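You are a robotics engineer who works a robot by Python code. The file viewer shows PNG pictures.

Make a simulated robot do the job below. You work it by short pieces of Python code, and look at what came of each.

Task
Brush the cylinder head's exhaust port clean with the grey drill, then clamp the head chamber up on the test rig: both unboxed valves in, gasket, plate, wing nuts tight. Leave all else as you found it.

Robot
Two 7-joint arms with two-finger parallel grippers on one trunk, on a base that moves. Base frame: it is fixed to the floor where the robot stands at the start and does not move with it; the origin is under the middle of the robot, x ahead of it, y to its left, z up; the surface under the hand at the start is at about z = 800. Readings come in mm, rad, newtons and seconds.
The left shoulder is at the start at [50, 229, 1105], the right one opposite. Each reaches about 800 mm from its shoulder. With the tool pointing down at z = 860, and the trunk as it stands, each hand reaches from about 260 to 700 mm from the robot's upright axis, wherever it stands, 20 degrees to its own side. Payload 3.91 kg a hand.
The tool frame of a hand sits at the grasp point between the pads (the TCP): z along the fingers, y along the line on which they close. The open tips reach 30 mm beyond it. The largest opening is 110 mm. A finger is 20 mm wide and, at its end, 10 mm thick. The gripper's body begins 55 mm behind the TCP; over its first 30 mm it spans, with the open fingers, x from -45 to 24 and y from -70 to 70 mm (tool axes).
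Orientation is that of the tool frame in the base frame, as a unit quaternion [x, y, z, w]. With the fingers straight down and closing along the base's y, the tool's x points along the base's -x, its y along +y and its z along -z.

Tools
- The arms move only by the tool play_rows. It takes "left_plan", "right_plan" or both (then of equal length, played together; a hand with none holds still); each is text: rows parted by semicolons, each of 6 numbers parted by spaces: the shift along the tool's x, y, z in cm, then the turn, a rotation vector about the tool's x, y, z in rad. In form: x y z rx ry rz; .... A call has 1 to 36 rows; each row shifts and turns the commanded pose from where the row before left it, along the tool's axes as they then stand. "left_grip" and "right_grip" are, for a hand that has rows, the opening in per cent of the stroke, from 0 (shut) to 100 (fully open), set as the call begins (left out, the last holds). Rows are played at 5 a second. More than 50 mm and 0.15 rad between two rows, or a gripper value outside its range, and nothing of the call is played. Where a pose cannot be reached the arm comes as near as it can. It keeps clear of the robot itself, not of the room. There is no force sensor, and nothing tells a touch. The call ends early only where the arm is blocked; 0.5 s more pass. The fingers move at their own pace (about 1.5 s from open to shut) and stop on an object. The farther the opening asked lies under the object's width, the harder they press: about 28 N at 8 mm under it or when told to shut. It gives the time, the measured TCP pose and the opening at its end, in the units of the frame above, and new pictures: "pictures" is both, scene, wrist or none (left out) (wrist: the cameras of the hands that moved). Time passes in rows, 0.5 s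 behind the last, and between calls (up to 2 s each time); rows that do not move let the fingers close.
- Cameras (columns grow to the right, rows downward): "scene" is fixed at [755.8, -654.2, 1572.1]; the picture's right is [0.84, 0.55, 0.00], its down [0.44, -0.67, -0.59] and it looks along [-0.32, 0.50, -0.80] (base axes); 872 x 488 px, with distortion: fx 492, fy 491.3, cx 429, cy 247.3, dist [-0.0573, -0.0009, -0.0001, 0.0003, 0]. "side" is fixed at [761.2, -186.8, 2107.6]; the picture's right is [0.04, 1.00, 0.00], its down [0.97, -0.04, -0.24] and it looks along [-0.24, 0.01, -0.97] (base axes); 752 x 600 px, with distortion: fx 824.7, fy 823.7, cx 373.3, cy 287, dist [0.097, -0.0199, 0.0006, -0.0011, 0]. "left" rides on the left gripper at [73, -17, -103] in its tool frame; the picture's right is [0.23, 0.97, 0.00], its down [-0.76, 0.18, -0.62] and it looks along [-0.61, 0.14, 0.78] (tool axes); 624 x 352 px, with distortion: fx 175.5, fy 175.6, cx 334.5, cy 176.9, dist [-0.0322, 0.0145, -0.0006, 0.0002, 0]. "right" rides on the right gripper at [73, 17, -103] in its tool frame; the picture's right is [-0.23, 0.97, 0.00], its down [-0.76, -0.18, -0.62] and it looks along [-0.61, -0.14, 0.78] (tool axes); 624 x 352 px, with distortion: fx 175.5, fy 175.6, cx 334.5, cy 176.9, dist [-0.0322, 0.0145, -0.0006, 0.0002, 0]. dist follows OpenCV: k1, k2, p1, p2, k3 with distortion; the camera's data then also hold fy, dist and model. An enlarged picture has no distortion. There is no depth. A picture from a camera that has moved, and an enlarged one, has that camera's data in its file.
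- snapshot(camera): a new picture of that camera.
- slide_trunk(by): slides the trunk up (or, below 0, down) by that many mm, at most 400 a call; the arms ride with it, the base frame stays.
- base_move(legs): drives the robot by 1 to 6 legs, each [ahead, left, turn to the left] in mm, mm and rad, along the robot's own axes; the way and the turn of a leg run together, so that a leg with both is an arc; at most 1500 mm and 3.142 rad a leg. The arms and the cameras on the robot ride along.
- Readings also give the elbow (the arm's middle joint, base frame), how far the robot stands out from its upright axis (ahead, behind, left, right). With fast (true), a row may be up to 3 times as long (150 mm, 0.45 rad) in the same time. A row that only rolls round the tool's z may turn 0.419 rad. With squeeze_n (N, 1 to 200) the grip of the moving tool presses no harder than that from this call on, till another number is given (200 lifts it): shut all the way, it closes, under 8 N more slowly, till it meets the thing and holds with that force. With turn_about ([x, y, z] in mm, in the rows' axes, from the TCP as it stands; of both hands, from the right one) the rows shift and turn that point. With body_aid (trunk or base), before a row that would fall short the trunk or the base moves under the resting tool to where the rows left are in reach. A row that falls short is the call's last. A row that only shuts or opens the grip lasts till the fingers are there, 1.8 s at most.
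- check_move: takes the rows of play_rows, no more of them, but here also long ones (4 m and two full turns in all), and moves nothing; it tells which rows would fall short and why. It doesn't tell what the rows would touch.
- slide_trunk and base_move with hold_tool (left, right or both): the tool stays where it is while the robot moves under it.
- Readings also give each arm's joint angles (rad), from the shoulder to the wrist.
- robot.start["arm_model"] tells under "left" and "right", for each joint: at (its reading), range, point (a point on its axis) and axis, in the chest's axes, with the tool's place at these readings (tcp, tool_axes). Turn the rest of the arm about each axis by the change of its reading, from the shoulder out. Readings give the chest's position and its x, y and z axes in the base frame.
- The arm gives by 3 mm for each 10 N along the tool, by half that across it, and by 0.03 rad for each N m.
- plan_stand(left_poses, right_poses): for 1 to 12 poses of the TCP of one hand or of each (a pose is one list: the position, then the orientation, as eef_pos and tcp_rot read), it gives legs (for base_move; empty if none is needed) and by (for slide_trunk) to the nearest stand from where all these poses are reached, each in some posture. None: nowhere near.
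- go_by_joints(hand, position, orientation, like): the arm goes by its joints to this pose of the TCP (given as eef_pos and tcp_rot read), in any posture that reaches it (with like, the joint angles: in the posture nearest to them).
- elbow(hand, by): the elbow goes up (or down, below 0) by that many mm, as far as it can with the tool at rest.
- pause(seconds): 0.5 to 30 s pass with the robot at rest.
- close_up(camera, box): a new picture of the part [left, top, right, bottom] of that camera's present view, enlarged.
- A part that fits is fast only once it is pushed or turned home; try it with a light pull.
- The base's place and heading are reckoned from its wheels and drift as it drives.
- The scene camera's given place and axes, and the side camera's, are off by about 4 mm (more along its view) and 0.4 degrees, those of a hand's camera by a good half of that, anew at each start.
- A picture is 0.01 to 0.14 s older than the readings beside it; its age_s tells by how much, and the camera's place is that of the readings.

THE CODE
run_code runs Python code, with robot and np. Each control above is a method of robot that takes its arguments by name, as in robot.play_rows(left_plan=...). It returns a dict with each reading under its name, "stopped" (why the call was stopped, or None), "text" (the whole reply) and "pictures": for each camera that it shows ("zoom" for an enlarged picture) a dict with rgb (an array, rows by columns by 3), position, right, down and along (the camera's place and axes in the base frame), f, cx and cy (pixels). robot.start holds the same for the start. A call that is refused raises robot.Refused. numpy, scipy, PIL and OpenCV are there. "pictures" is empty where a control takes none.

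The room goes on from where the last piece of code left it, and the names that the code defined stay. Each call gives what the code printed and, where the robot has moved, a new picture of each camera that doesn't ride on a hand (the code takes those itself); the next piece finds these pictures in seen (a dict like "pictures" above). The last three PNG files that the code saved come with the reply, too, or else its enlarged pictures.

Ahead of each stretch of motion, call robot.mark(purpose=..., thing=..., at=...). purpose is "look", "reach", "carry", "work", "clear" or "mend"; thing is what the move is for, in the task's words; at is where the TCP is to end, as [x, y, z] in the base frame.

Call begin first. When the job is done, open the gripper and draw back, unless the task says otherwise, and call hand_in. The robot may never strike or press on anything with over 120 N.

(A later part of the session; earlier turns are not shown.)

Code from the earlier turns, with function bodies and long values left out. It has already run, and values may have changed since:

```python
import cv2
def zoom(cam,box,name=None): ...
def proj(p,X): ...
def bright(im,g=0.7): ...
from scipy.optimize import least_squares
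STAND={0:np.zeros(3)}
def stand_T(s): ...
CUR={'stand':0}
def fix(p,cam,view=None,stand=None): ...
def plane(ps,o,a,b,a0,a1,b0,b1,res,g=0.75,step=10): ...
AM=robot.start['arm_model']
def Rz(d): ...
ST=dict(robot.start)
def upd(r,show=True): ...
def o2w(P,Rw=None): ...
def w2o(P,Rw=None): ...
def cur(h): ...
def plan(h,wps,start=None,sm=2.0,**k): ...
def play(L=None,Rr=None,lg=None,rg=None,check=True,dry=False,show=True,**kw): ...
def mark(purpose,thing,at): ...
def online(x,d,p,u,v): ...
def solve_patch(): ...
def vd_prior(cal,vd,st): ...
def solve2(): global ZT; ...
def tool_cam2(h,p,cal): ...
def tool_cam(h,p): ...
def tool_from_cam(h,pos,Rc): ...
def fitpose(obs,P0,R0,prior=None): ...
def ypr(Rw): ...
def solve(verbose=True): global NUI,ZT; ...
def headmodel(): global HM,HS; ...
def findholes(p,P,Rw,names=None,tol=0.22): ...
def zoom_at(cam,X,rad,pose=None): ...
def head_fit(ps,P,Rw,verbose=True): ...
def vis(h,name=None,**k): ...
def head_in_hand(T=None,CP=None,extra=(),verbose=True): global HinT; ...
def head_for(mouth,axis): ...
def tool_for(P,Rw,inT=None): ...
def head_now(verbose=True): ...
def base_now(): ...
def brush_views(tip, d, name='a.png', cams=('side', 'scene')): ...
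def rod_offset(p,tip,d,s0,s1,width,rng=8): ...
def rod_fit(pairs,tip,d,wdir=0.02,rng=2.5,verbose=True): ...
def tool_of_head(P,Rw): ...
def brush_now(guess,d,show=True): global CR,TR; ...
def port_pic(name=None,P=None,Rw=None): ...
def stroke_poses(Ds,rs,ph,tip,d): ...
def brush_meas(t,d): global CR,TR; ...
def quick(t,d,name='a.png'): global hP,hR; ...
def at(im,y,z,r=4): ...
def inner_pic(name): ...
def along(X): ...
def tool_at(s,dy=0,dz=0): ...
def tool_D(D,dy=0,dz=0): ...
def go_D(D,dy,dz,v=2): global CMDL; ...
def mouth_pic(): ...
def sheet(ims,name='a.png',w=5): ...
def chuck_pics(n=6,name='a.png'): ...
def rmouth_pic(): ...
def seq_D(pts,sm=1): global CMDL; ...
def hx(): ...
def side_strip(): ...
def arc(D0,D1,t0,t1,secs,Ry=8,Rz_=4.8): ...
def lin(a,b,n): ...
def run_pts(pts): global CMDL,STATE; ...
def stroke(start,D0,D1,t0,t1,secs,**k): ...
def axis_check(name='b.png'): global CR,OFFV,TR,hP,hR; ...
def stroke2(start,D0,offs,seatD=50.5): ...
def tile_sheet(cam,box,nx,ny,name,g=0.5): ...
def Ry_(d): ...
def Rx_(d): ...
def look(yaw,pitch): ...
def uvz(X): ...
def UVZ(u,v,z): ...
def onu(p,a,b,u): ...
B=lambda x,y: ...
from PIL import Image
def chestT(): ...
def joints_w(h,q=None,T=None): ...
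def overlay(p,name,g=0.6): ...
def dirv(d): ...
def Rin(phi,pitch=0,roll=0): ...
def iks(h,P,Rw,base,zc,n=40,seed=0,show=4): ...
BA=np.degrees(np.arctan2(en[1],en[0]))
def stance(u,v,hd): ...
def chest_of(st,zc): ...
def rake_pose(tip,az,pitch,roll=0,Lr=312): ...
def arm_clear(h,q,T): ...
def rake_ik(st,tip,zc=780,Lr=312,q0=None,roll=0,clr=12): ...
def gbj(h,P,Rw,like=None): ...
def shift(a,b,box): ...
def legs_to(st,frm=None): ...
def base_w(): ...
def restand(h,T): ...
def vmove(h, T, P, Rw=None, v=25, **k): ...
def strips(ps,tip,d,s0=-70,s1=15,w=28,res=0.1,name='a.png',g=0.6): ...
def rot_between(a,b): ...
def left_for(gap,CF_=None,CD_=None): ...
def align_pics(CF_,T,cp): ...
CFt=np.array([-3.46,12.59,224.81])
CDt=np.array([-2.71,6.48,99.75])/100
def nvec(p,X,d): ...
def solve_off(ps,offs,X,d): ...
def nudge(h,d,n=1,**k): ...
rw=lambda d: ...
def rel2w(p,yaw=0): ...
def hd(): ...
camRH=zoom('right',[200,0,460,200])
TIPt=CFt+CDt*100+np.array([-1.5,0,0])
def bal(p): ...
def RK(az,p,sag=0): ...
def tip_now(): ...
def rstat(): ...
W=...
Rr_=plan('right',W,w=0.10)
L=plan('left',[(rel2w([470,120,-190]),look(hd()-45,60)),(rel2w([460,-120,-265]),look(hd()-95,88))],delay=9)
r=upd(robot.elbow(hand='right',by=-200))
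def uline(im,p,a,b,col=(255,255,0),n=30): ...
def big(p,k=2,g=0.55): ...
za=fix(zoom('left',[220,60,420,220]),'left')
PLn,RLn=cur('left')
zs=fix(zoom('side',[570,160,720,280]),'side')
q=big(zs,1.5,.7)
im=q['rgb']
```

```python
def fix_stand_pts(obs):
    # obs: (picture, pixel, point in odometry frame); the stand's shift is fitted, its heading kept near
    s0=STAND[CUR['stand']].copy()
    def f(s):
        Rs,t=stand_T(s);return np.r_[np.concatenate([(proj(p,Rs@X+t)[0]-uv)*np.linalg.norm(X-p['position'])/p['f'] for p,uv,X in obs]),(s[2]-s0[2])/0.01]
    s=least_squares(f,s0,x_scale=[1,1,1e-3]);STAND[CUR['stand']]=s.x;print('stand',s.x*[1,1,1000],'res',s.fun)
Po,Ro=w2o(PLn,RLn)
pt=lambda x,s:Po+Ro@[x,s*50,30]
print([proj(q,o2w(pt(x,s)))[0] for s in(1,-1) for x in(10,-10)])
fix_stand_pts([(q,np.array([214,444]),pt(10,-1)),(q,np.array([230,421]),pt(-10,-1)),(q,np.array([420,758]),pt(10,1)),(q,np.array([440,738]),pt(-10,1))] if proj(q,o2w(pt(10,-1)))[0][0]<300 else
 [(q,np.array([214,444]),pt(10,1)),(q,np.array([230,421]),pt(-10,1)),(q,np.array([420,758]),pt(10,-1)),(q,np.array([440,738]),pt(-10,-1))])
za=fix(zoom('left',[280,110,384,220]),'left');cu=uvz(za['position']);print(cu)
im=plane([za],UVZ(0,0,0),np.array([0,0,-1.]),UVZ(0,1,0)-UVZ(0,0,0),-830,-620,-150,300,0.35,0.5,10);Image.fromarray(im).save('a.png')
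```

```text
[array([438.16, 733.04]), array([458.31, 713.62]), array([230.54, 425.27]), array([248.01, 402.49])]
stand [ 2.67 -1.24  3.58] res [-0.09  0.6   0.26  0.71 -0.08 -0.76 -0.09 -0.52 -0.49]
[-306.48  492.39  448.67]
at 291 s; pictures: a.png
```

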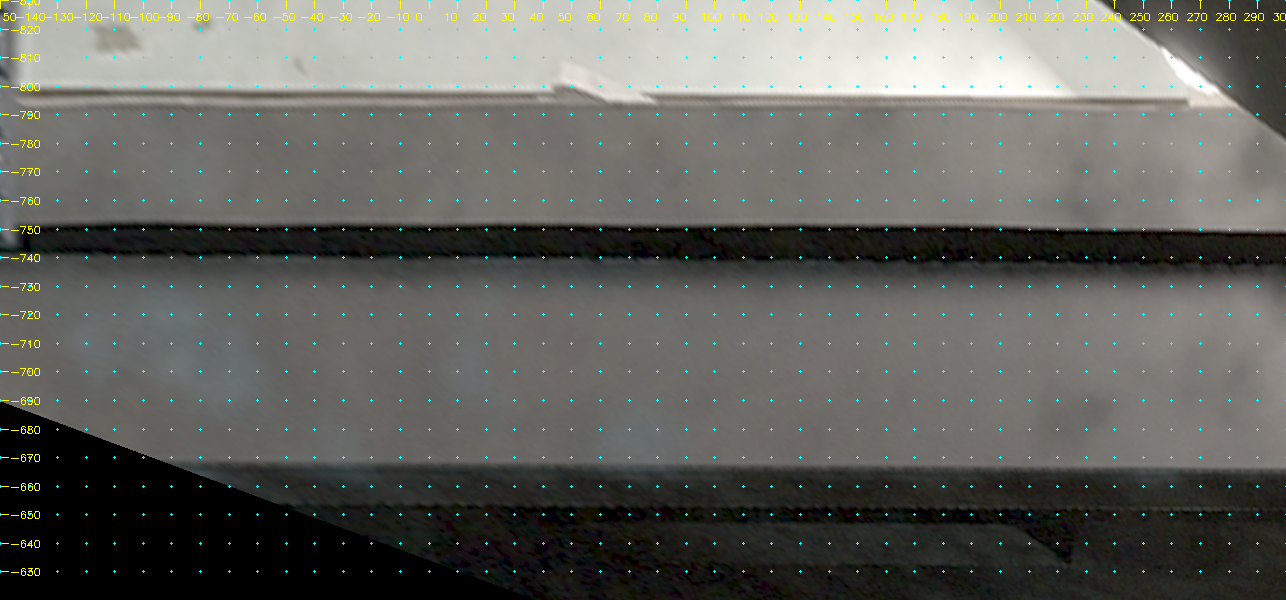

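```python
def arm_clear(h,q,T):
    pts,ax,P,Rw=joints_w(h,q,T);S=pts[1];ua=ax[2]*(1 if (pts[3]-S)@ax[2]>0 else -1);E=pts[3]
    segs=[(S,S,62),(S+60*ua,S+90*ua,50),(S+100*ua,E,41),(E,E,52),(E,pts[5],45)]
    best=[]
    for a,b,rr in segs:
        m=1e9
        for t in np.linspace(0,1,16):
            u,v,z=uvz(a+(b-a)*t)
            d1=np.hypot(max(0-u,0),max(752-z,0,z-800));d2=np.hypot(max(12.5-u,0,u-37),max(677-z,0,z-800))
            m=min(m,d1-rr,d2-rr)
        best.append(m)
    return np.array(best)
def rake_ik(st,tip,zc=781,q0=None,clr=12,wu=1.0,roll=None):
    T=chest_of(st,zc);rg=np.array(AM['right']['range'])
    def f(q):
        pts,ax,P,Rw=joints_w('right',q,T);c=arm_clear('right',q,T);d=Rw@CDt;p=-np.degrees(np.arcsin(d[2]));ro=bal(p) if roll is None else roll
        return np.r_[(uvz(P+Rw@TIPt)-tip)*[wu,1,1],(Rw[2,0]+np.sin(np.radians(ro))*np.hypot(Rw[0,2],Rw[1,2]))*200,max(Rw[2,1],0)*200,3*np.minimum(c-clr,0),q[5]*1,(q[4])*0.5,pts[3][2]*0.004]
    s=least_squares(f,[0.3,0.4,0.7,0.5,0,0,-1.5] if q0 is None else q0,bounds=(rg[:,0]+.03,rg[:,1]-.03))
    pts,ax,P,Rw=joints_w('right',s.x,T)
    return s.x,uvz(P+Rw@TIPt),arm_clear('right',s.x,T),uvz(pts[1]),uvz(pts[3]),np.degrees(np.arcsin(-(Rw@CDt)[2]))
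for st in[(-275,10,45),(-285,10,45),(-300,10,45),(-315,10,45),(-340,10,45)]:
    for clr in(10,4): print(st,clr,*rake_ik(stance(*st),(760,-145,4),clr=clr,wu=0.1))
```

```text
(-275, 10, 45) 10 [ 0.21  0.24  0.78  0.68 -0.17 -0.03 -1.41] [ 690.58 -144.98    4.52] [ 15.72  12.33   9.88 132.42 139.42] [ -77.72 -116.57  781.  ] [  37.38 -125.48  492.58] 38.38771946965514
(-275, 10, 45) 4 [ 0.24  0.27  0.77  0.63 -0.16 -0.03 -1.43] [ 699.58 -144.98    4.46] [ 15.72   8.37   3.9  127.26 134.26] [ -77.72 -116.57  781.  ] [  50.72 -125.43  498.27] 38.89459158631773
(-285, 10, 45) 10 [ 0.26  0.29  0.77  0.6  -0.16 -0.03 -1.43] [ 693.22 -144.98    4.51] [ 25.72  16.7    9.91 124.39 131.39] [ -87.72 -116.57  781.  ] [  46.31 -124.77  500.85] 39.11826726002795
(-285, 10, 45) 4 [ 0.29  0.31  0.76  0.55 -0.15 -0.03 -1.46] [ 700.35 -144.98    4.47] [ 25.72  13.19   3.93 119.51 126.51] [ -87.72 -116.57  781.  ] [  58.07 -124.72  506.79] 39.649924514007715
(-300, 10, 45) 10 [ 0.33  0.35  0.76  0.49 -0.15 -0.03 -1.46] [ 692.81 -144.98    4.54] [ 40.72  24.18   9.93 111.84 118.84] [-102.72 -116.57  781.  ] [  56.45 -124.42  514.32] 40.32048654979935
(-300, 10, 45) 4 [ 0.36  0.37  0.75  0.44 -0.14 -0.03 -1.48] [ 697.87 -144.98    4.51] [ 40.72  21.09   3.95 107.08 114.08] [-102.72 -116.57  781.  ] [  66.71 -124.39  520.72] 40.90260986642119
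(-315, 10, 45) 10 [ 0.39  0.4   0.73  0.39 -0.15 -0.03 -1.48] [ 687.43 -144.98    4.61] [ 55.72  33.01   9.95  99.38 106.38] [-117.72 -116.57  781.  ] [  61.94 -124.66  527.68] 41.5330301608663
(-315, 10, 45) 4 [ 0.43  0.42  0.73  0.34 -0.14 -0.03 -1.51] [ 691.   -144.98    4.59] [ 55.72  30.11   3.96  94.41 101.41] [-117.72 -116.57  781.  ] [  71.48 -124.23  534.71] 42.1775989683225
(-340, 10, 45) 10 [ 0.49  0.47  0.72  0.25 -0.14 -0.03 -1.53] [ 670.89 -144.97    4.8 ] [80.72 46.99  9.98 78.94 85.94] [-142.72 -116.57  781.  ] [  63.5  -124.25  548.77] 43.47431908990841
(-340, 10, 45) 4 [ 0.52  0.49  0.74  0.2  -0.12 -0.03 -1.59] [ 672.15 -144.97    4.8 ] [80.72 44.13  3.99 74.05 81.05] [-142.72 -116.57  781.  ] [  70.95 -124.2   555.61] 44.116687559098686
at 291 s; pictures: none, as the robot has not moved
```

```python
QF=rake_ik(stance(-290,10,45),(760,-145,4),clr=12,wu=0.1)[0];print(QF)
qp=QF.copy();qp[3]+=0.20;qp[5]=0.0
pts,ax,P,Rw=joints_w('right',qp);S=pts[1];Rr2=Rz(-2.5);P=S+Rr2@(P-S);Rw=Rr2@Rw
print(uvz(P+Rw@TIPt),uvz(P),Rw[2])
mark('mend','rake, to under the bench',P)
r=gbj('right',P,Rw,qp);rstat()
LOBS=(np.array([351,-214,-321.]),-75,50)
L=plan('left',[(rel2w(LOBS[0]),look(hd()+LOBS[1],LOBS[2]))])
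mark('look','fallen brush',rel2w(LOBS[0]))
r=play(L);rstat();print(uvz(cur('left')[0]),uvz(joints_w('left')[0][5]),uvz(joints_w('left')[0][3]))
def flip_sheet(cam,box,nx,ny,name,g=0.5):
    tile_sheet(cam,box,nx,ny,name,g);Image.open(name).rotate(180).save(name)
flip_sheet('left',[100,0,560,260],2,2,'a.png',0.5)
```

```text
[ 0.27  0.3   0.77  0.58 -0.16 -0.03 -1.43]
[435.62  -5.79 154.71] [143.45   8.76 296.84] [ 0.04 -0.92 -0.38]
Traceback (most recent call last):
  File "code127", line 6, in <module>
    r=gbj('right',P,Rw,qp);rstat()
  File "code95", line 4, in gbj
    return upd(robot.go_by_joints(**kw))
               ~~~~~~~~~~~~~~~~~~^^^^^^
Refused: it found no way there; nothing moved
at 291 s; pictures: scene, side
```

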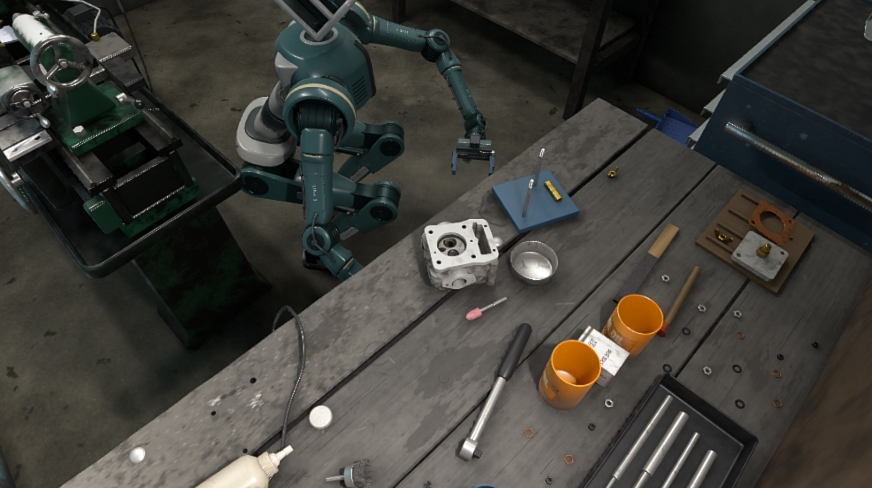

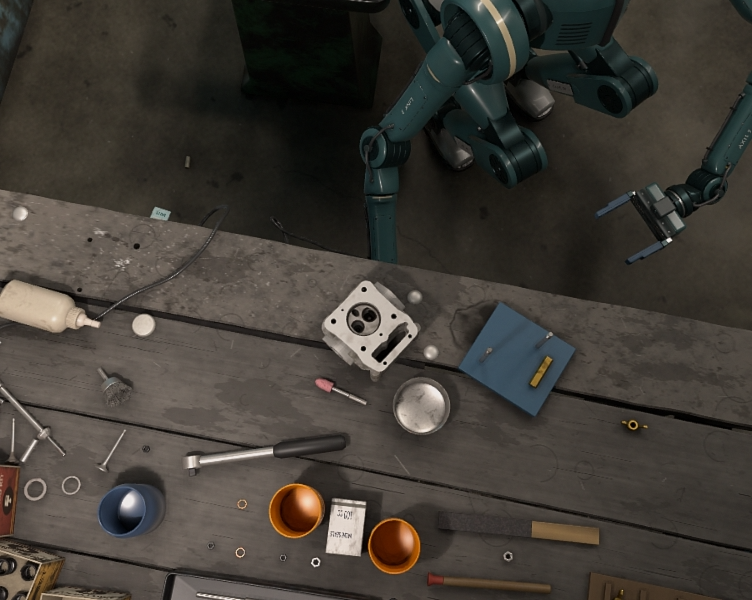

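```python
Wt=UVZ(-32,10,368);Rt_=RK(-1,16,0)
Rr_=plan('right',[(Wt+190*Rt_[:,2],Rt_,15)],w=0.04)
LOBS=(np.array([351,-214,-321.]),-75,50)
L=plan('left',[(rel2w(LOBS[0]),look(hd()+LOBS[1],LOBS[2]))],v=30,w=0.1)
mark('mend','rake, to under the bench',Wt+190*Rt_[:,2])
r=play(L,Rr_);rstat();print(uvz(cur('left')[0]),uvz(joints_w('left')[0][5]),uvz(joints_w('left')[0][3]))
def flip_sheet(cam,box,nx,ny,name,g=0.5):
    tile_sheet(cam,box,nx,ny,name,g);Image.open(name).rotate(180).save(name)
flip_sheet('left',[100,0,560,260],2,2,'a.png',0.5)
```

```text
t 294.4 stopped: None
  left [229.73 193.91 460.8 ] yaw -42.8 z [ 56.23 -52.24 -64.1 ] w 100.2 q [ 1.23  0.01 -1.89  1.62  0.56 -0.55  0.84]
  right [ 548.7  -158.75  329.7 ] yaw 47.6 z [ 94.89 -23.4  -21.17] w 63.3 q [ 0.09  0.61  0.05  0.78  1.47  0.4  -2.11]
tip [466.8  12.4 243.3] az 1.1 pitch 15.7 roll 6.6 TCP [153.   8. 330.] S [-438.   56.  783.] E [-281.  -40.  532.] W [-33.  12. 371.] clear [376. 349. 286. 275. 237.]
[-236.45  280.08  460.8 ] [-361.69  354.15  583.43] [-545.7   573.56  674.92]
at 294 s; pictures: scene, side, a.png
```

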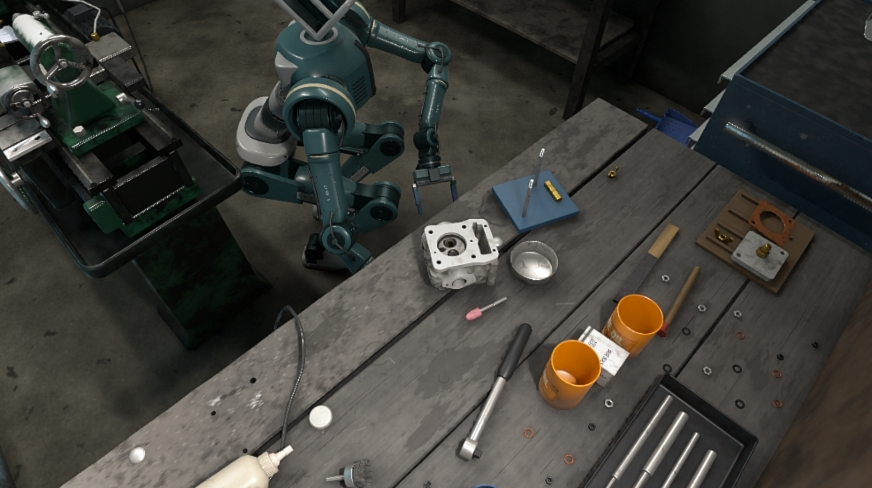

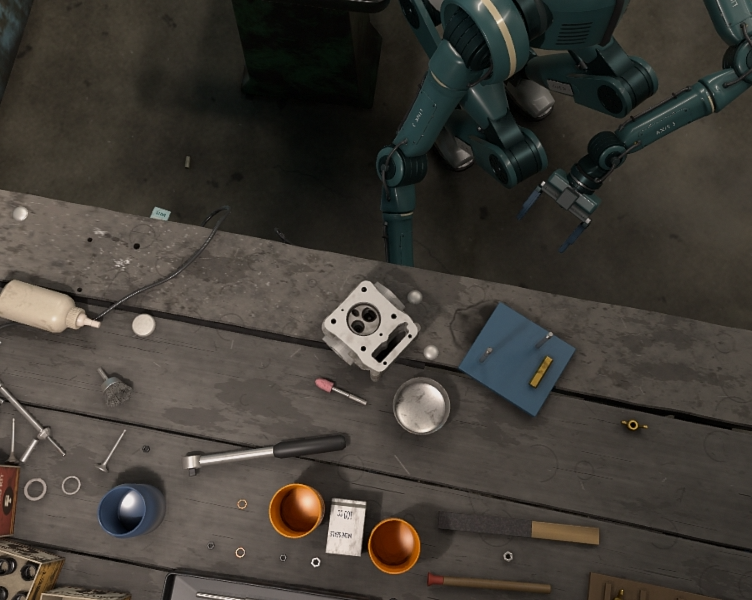

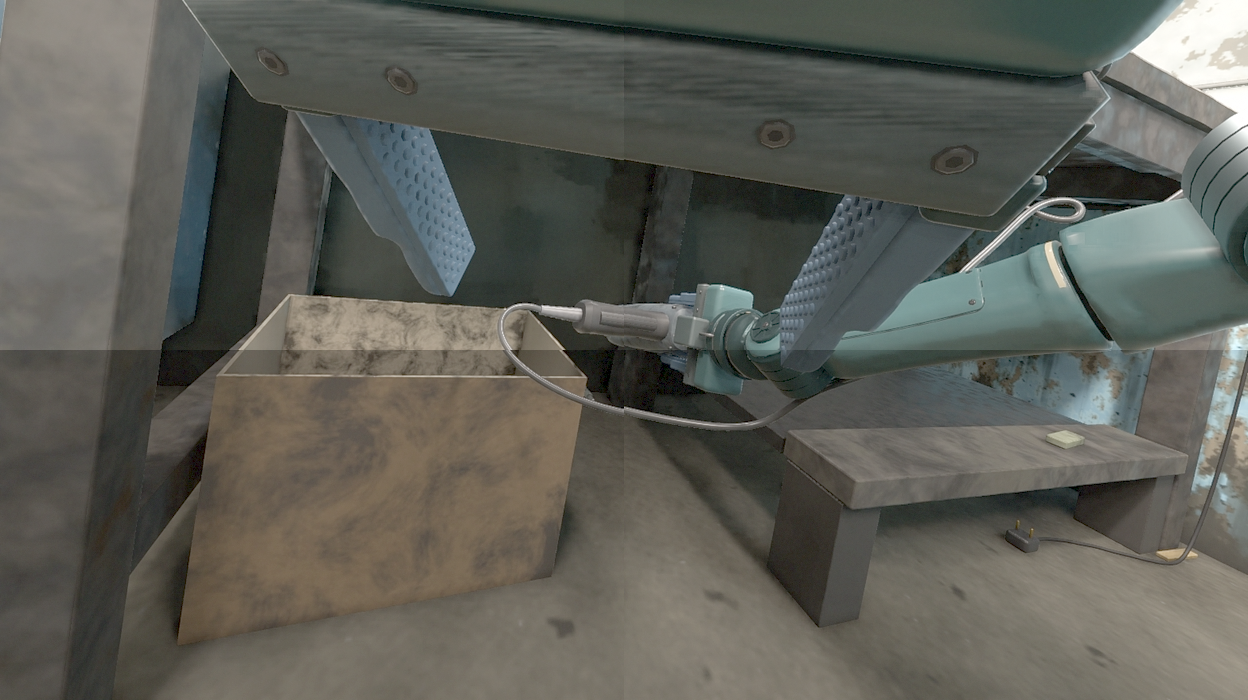

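```python
r=upd(robot.elbow(hand='right',by=-60));rstat()
def flipz(cam,box,k=2,g=0.5):
    z=fix(zoom(cam,box),cam);q=big(z,k,g);H,W=q['rgb'].shape[:2]
    q['rgb']=np.ascontiguousarray(q['rgb'][::-1,::-1]);q['right']=-q['right'];q['down']=-q['down'];q['cx']=W-1-q['cx'];q['cy']=H-1-q['cy'];return q
def floor_grid(q,us=range(0,801,100),vs=range(-300,301,100),z=0):
    im=q['rgb'].copy()
    for u in us:
        for v in vs:
            X=UVZ(u,v,z)
            if (X-q['position'])@q['along']<50: continue
            p=proj(q,X)[0]
            if np.abs(p).max()<5000:
                cv2.circle(im,(int(round(p[0])),int(round(p[1]))),2,(255,255,0),-1);cv2.putText(im,'%d,%d'%(u,v),(int(p[0])+3,int(p[1])-3),0,0.35,(255,255,0),1)
    return im
q=flipz('left',[210,20,430,170]);Image.fromarray(floor_grid(q)).save('a.png');print(uvz(q['position']))
```

```text
t 295.9 stopped: None
  left [229.74 193.71 460.9 ] yaw -43.1 z [ 55.9  -52.51 -64.17] w 100.2 q [ 1.24  0.01 -1.89  1.63  0.57 -0.55  0.84]
  right [ 548.2  -158.95  329.7 ] yaw 47.5 z [ 94.86 -23.25 -21.5 ] w 63.3 q [ 0.16  0.41  0.56  0.8   0.56  0.19 -1.73]
tip [466.1  12.6 242.3] az 1.2 pitch 15.9 roll 6.7 TCP [153.   7. 330.] S [-437.   56.  781.] E [-301.    7.  506.] W [-32.  12. 372.] clear [375. 356. 316. 305. 248.]
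[-350.17  327.94  472.05]
at 296 s; pictures: scene, side, a.png
```

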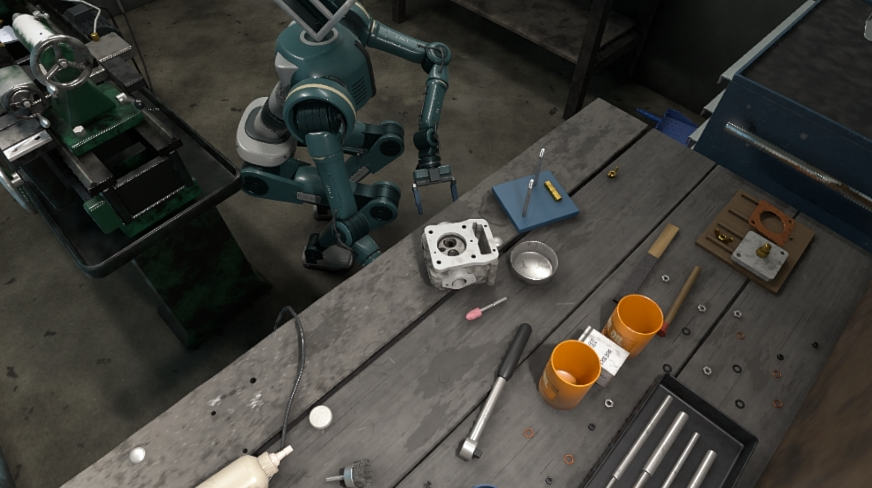

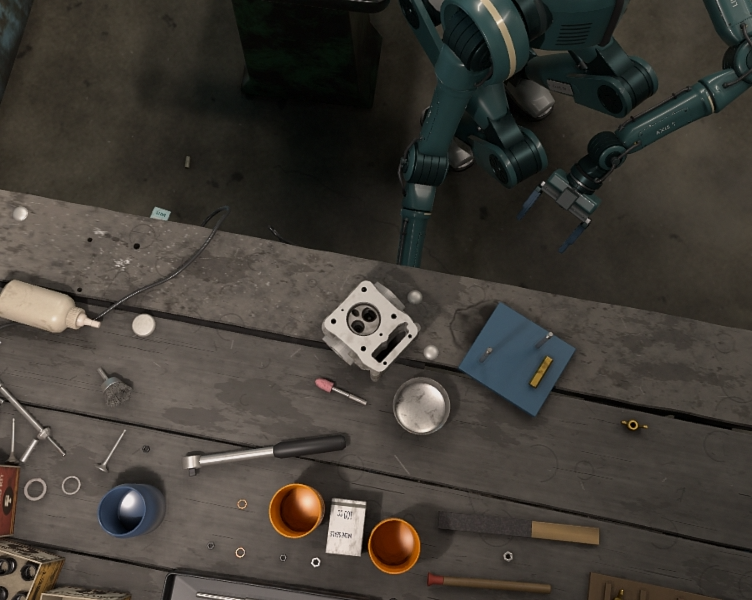

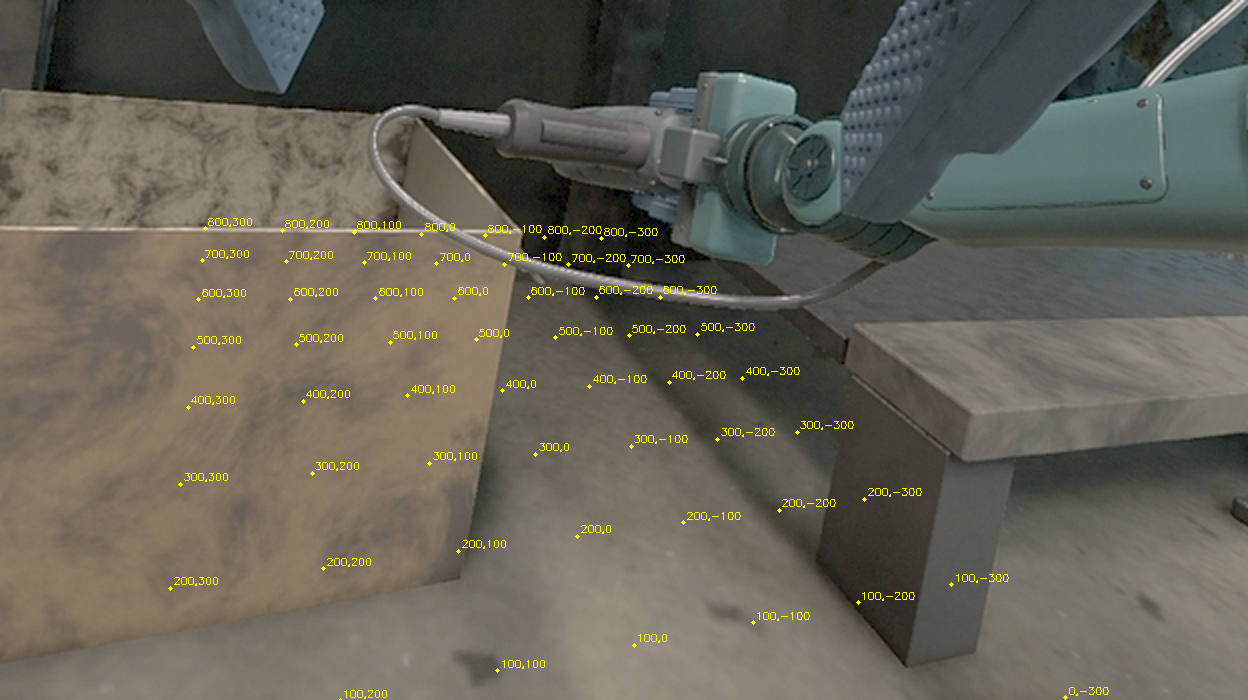

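```python
b_=uvz(np.r_[base_w()[:2],0]);print(b_,hd()-BA)
ST1=stance(b_[0]+205,b_[1]-112,hd()-BA);lg_=legs_to(ST1,base_w());print(lg_)
mark('mend','rake, toward the fallen brush',cur('right')[0]+UVZ(205,-112,0)-UVZ(0,0,0))
r=upd(robot.base_move(legs=[lg_]));rstat();print(uvz(np.r_[base_w()[:2],0]),hd()-BA)
q=flipz('left',[210,20,430,170]);Image.fromarray(floor_grid(q,range(300,801,100),range(-300,101,100))).save('a.png');print(uvz(q['position']))
```

```text
[-634.79  182.47    0.  ] 45.14439880198423
[65.19580465372843, -224.31787056664234, 1.1102230246251565e-16]
t 298.6 stopped: None
  left [405.99  39.14 462.3 ] yaw -43.1 z [ 55.99 -52.36 -64.22] w 100.2 q [ 1.24  0.01 -1.89  1.63  0.57 -0.55  0.84]
  right [ 722.75 -312.23  330.2 ] yaw 47.1 z [ 94.81 -23.52 -21.41] w 63.3 q [ 0.16  0.41  0.56  0.8   0.57  0.19 -1.74]
tip [670.6 -98.7 243.1] az 1.0 pitch 15.9 roll 6.8 TCP [ 357. -103.  330.] S [-232.  -55.  781.] E [ -95. -104.  506.] W [174. -99. 372.] clear [170. 154. 135. 150. 156.]
[-429.26   71.23    0.  ] 45.09824142693325
[-145.28  217.69  471.25]
at 299 s; pictures: scene, side, a.png
```

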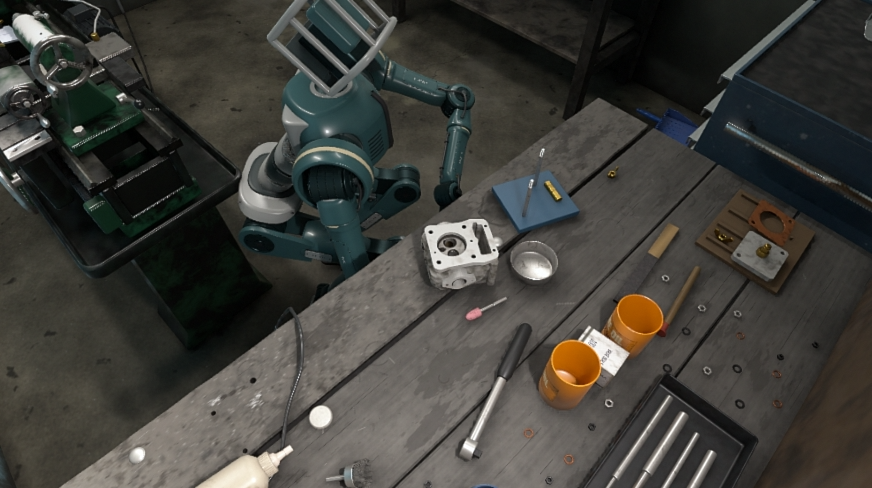

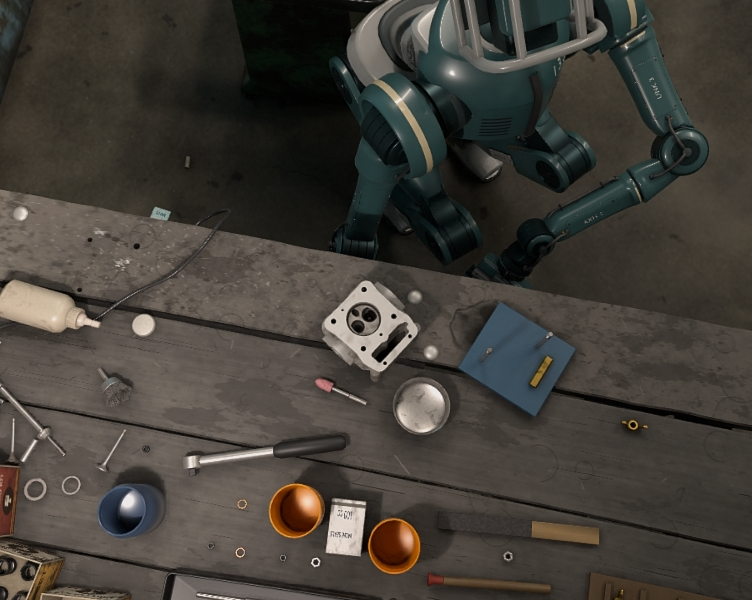

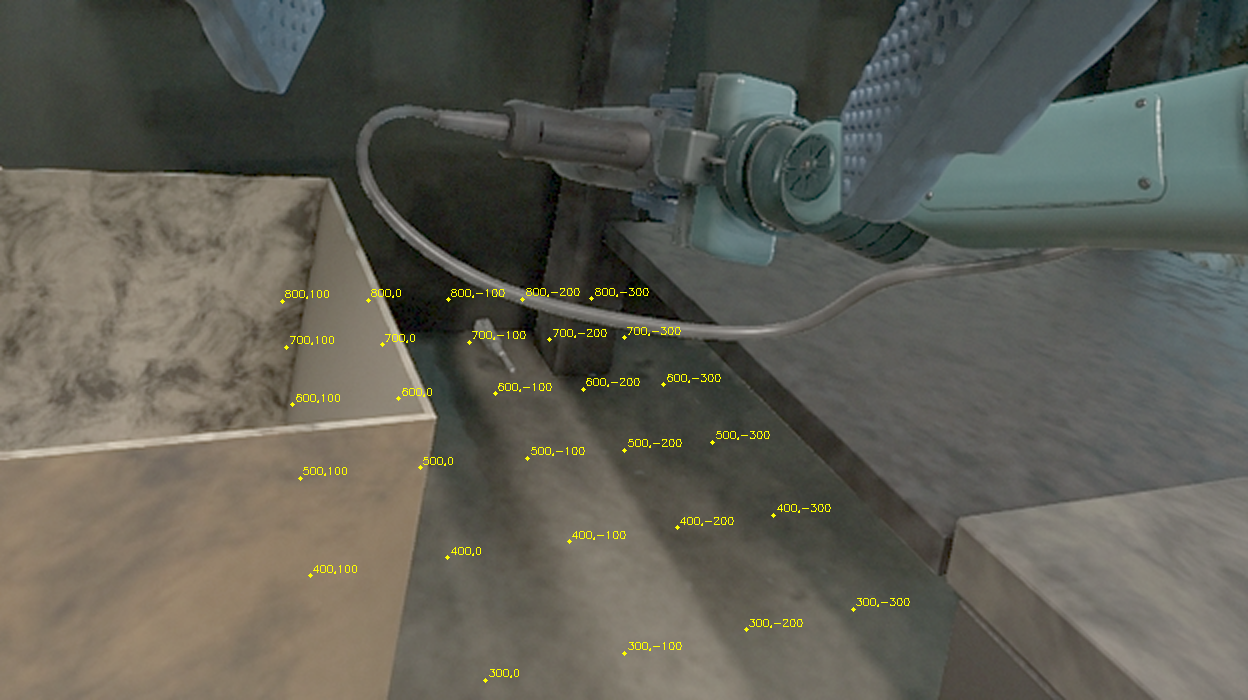

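```python
qf=rake_ik(stance(-292,10,45.1),(700,-140,45),clr=16,wu=1)
print(qf);qp=qf[0]
pts,ax,P,Rw=joints_w('right',qp);print(uvz(P+Rw@TIPt))
mark('mend','rake, toward the fallen brush',P)
r=play(None,plan('right',[(P,Rw,15)],w=0.05));rstat()
q=flipz('left',[250,30,410,130]);Image.fromarray(floor_grid(q,range(400,801,100),range(-300,101,100))).save('a.png')
```

```text
(array([ 0.21,  0.22,  0.81,  0.74, -0.  , -0.01, -1.59]), array([ 700., -140.,   45.]), array([ 32.5 ,  29.98,  26.69, 133.7 , 140.7 ]), array([ -94.5 , -116.23,  781.  ]), array([  17.65, -119.48,  491.3 ]), np.float64(34.43685463032855))
[561.06 -78.5   43.09]
t 301.2 stopped: None
  left [405.99  38.94 462.4 ] yaw -43.0 z [ 56.1  -52.49 -64.01] w 100.2 q [ 1.24  0.01 -1.89  1.63  0.57 -0.55  0.84]
  right [ 665.7  -271.03  228.5 ] yaw 70.9 z [ 83.44 -21.19 -50.89] w 65.5 q [ 0.2   0.24  0.77  0.74  0.43 -0.01 -1.93]
tip [562.4 -73.4  47.2] az 0.7 pitch 34.2 roll 2.5 TCP [292. -76. 228.] S [-232.  -55.  781.] E [-119.  -66.  492.] W [131. -73. 324.] clear [170. 162. 153. 175. 182.]
at 301 s; pictures: scene, side, a.png
```

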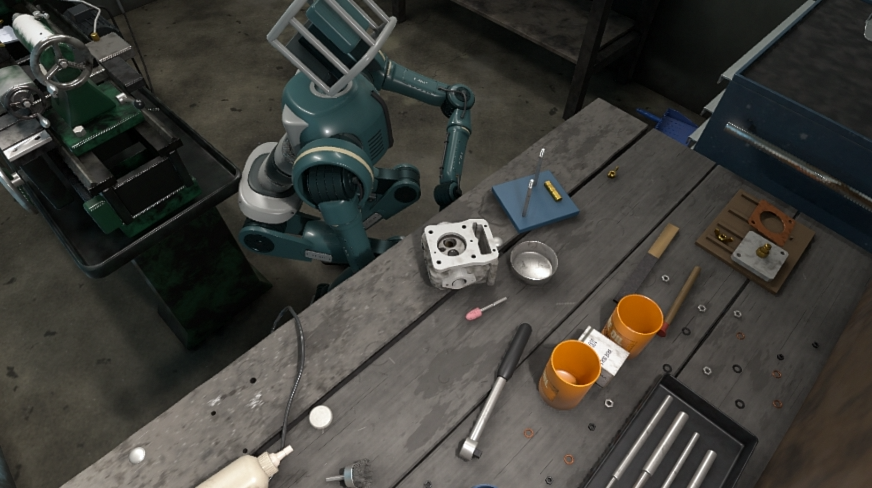

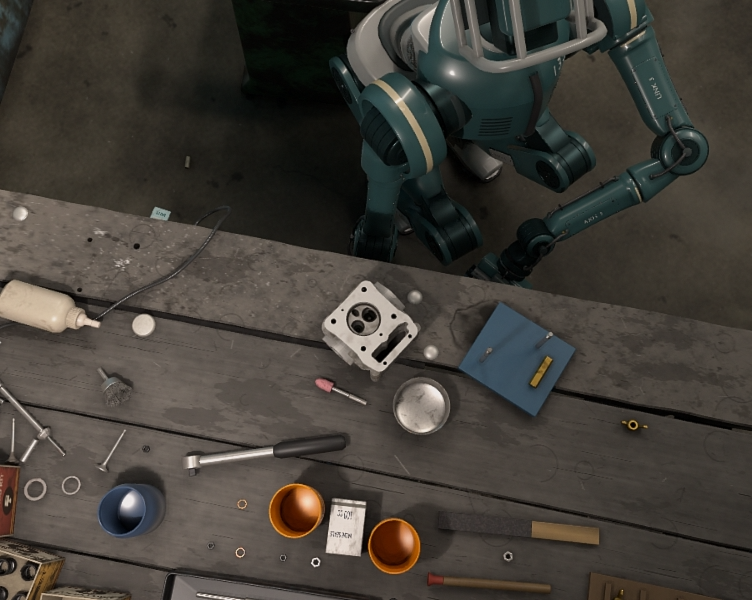

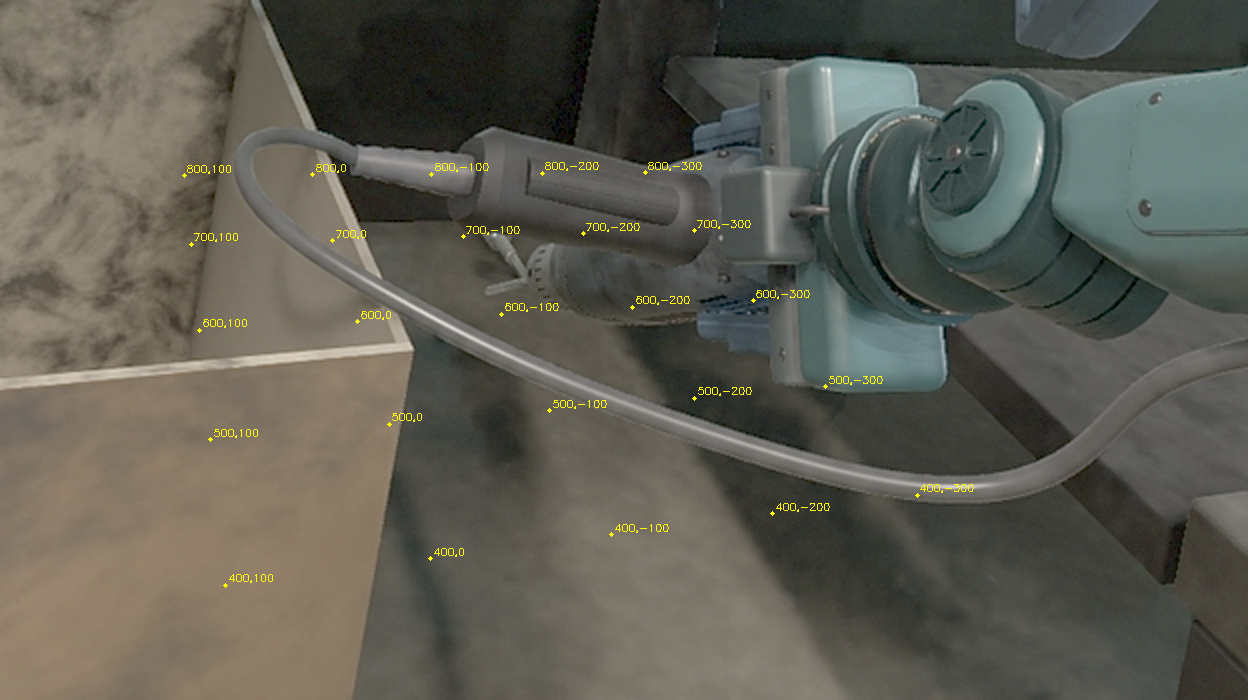

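```python
camRI=zoom('right',[200,0,460,200]);sheet([bright(x['rgb'],.7) for x in(camRH,camRI)],'b.png',2)
def draw_rake(q,im=None):
    im=q['rgb'].copy() if im is None else im;P,Rw=cur('right')
    for s in(-224,-100,-48,0,50,100):
        X=P+Rw@(TIPt+CDt*(s-100));u=proj(q,X)[0];cv2.circle(im,(int(u[0]),int(u[1])),3,(255,0,0),-1)
    return im
q=flipz('left',[290,60,394,119]);Image.fromarray(draw_rake(q)).save('a.png')
```

```text
at 301 s; pictures: b.png, a.png
```

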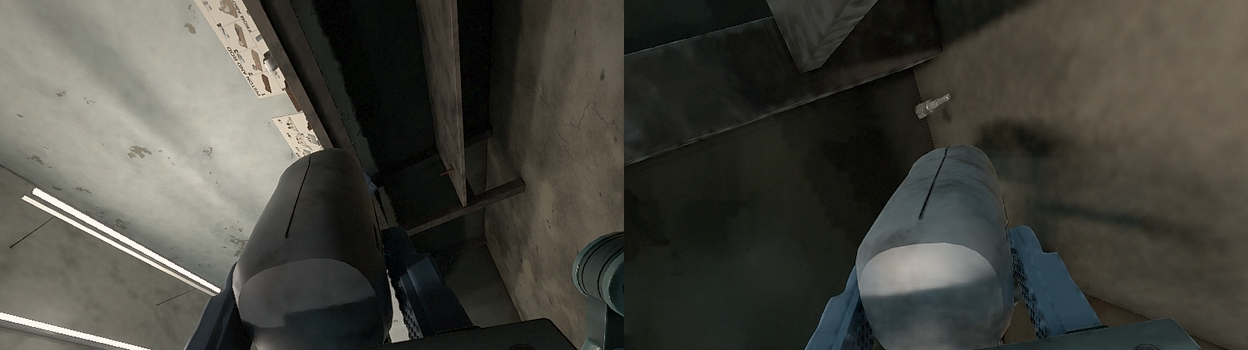

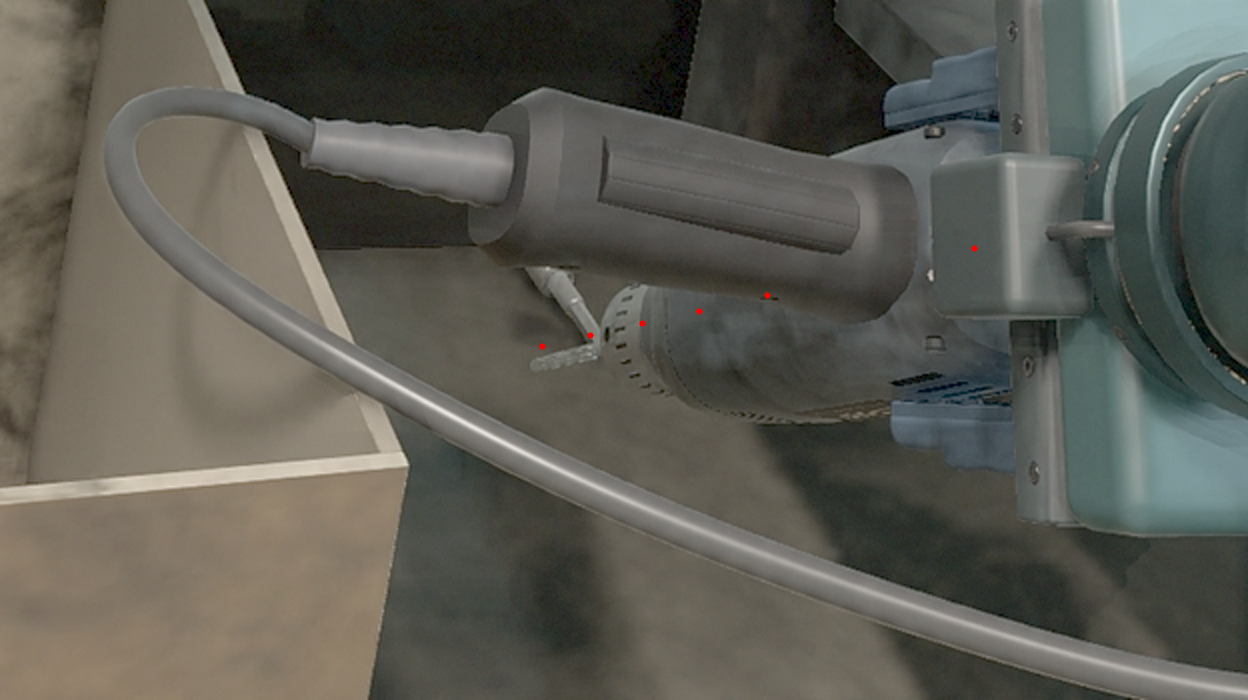

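```python
zs=fix(zoom('side',[330,50,490,260]),'side');zc_=fix(zoom('scene',[270,130,420,290]),'scene')
pts,ax,P,Rw=joints_w('right');S=pts[1]
e_u=UVZ(1,0,0)-UVZ(0,0,0);e_v=UVZ(0,1,0)-UVZ(0,0,0)
Image.fromarray(plane([zs],UVZ(0,0,795),e_u,e_v,-340,30,-200,100,0.4,0.6,20)).save('a.png')
Image.fromarray(bright(zc_['rgb'],.6)).save('b.png');print(uvz(S))
```

```text
[-231.84  -55.12  781.06]
at 301 s; pictures: a.png, b.png
```

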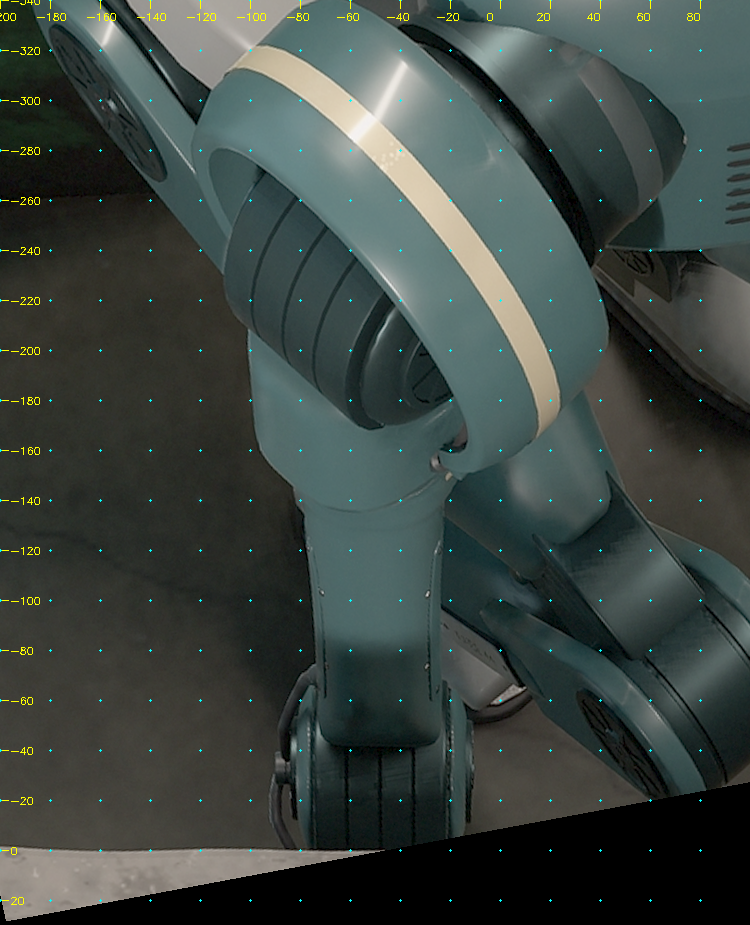

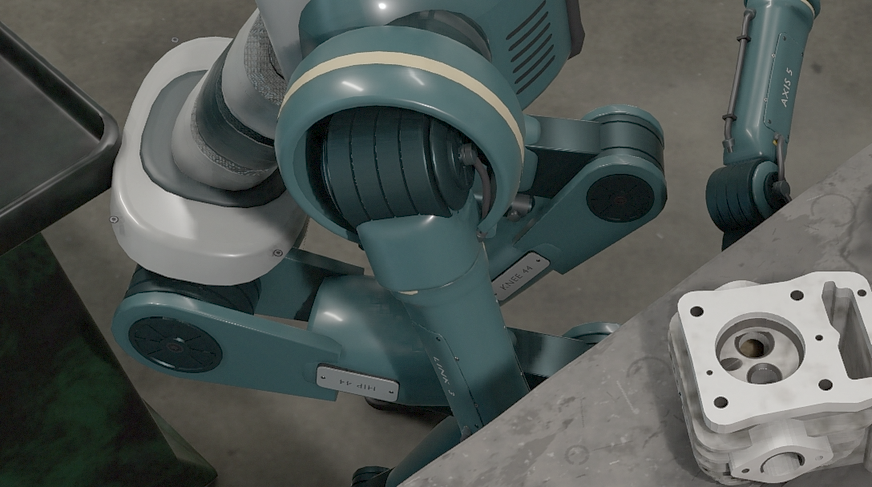

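```python
b_=uvz(np.r_[base_w()[:2],0])
ST1=stance(b_[0]+131,b_[1]-70,hd()-BA);lg_=legs_to(ST1,base_w());print(lg_)
mark('mend','rake, toward the fallen brush',cur('right')[0]+UVZ(131,-70,0)-UVZ(0,0,0))
r=upd(robot.base_move(legs=[lg_]));rstat();print(uvz(np.r_[base_w()[:2],0]),hd()-BA)
camRJ=zoom('right',[200,0,460,200]);sheet([bright(x['rgb'],.7) for x in(camRI,camRJ)],'b.png',2)
q=flipz('left',[290,60,394,119]);Image.fromarray(draw_rake(q,floor_grid(q,range(500,801,50),range(-200,1,50)))).save('a.png')
zs=fix(zoom('side',[300,130,480,320]),'side');Image.fromarray(plane([zs],UVZ(0,0,795),e_u,e_v,-200,30,-230,40,0.4,0.6,20)).save('c.png')
```

```text
[42.88975173527458, -142.20221234596357, 0.0]
t 303.2 stopped: None
  left [519.43 -56.46 461.  ] yaw -42.8 z [ 56.37 -52.32 -63.91] w 100.2 q [ 1.24  0.01 -1.89  1.63  0.57 -0.55  0.84]
  right [ 778.14 -366.33  222.1 ] yaw 76.3 z [ 82.65 -22.61 -51.55] w 65.2 q [ 0.22  0.22  0.82  0.73  0.38 -0.01 -1.99]
tip [ 691.6 -147.1   38.4] az -0.6 pitch 34.8 roll -0.8 TCP [ 423. -143.  222.] S [-101. -125.  781.] E [  12. -126.  491.] W [ 260. -137.  321.] clear [ 39.  36.  32. 134. 141.]
[-298.49    1.41    0.  ] 45.18569768921559
at 303 s; pictures: scene, side, b.png, a.png, c.png
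```

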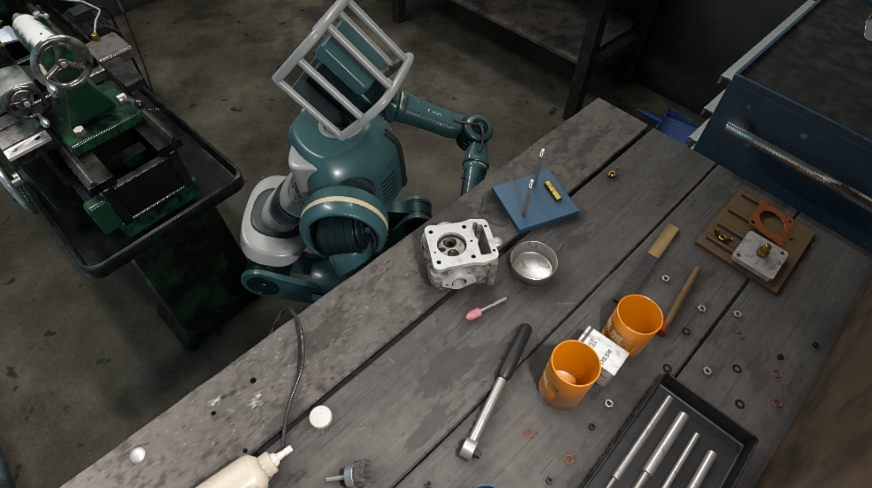

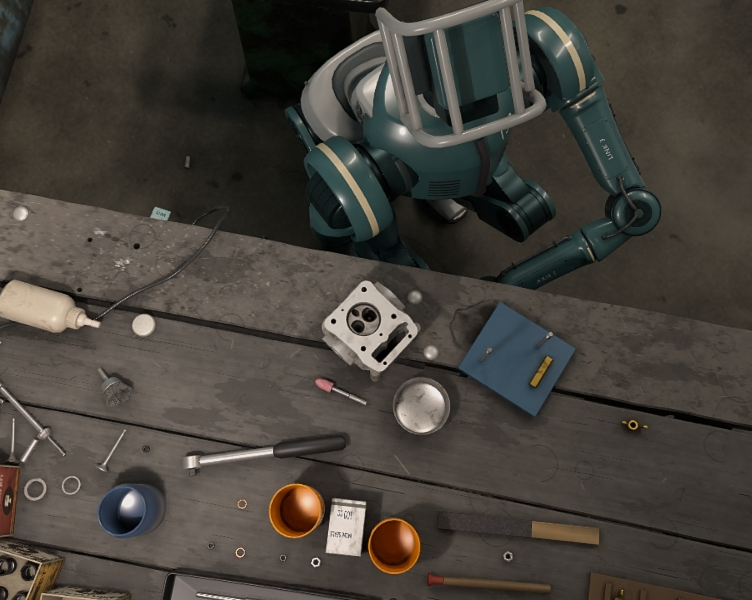

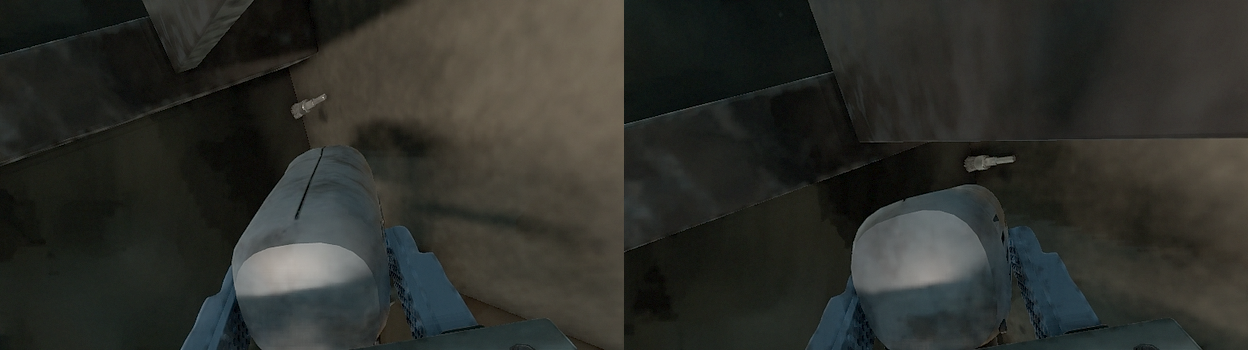

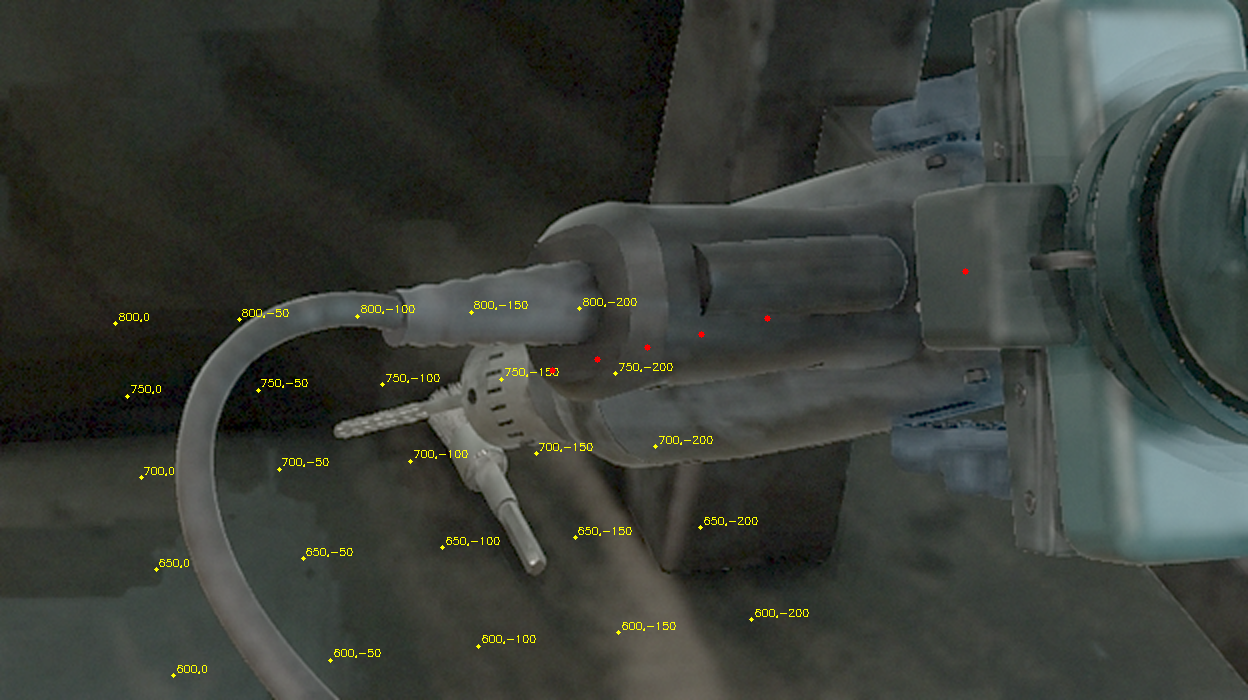

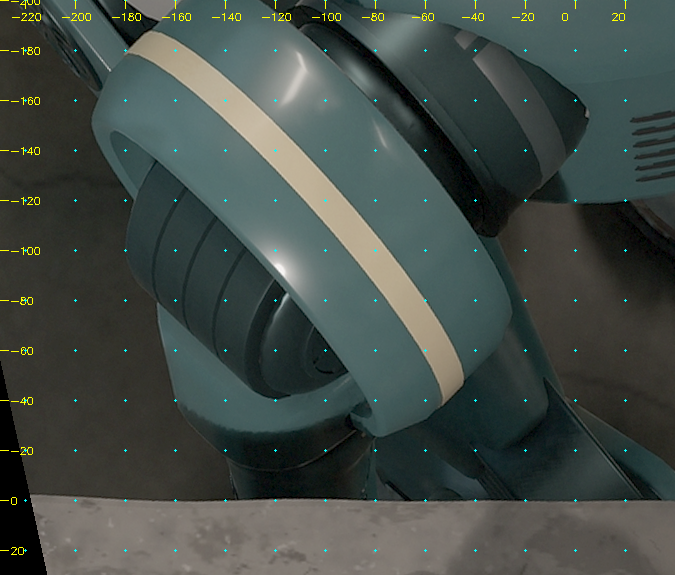

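```python
flip_sheet('left',[0,0,624,240],3,2,'a.png',0.5)
q=flipz('left',[230,0,420,140]);Image.fromarray(floor_grid(q,range(100,801,100),range(-300,101,100))).save('b.png')
zz=zoom('right',[240,70,420,215]);Image.fromarray(cv2.resize(bright(zz['rgb'],.55),None,fx=2,fy=2,interpolation=cv2.INTER_CUBIC)).save('c.png')
```

```text
at 303 s; pictures: a.png, b.png, c.png
```

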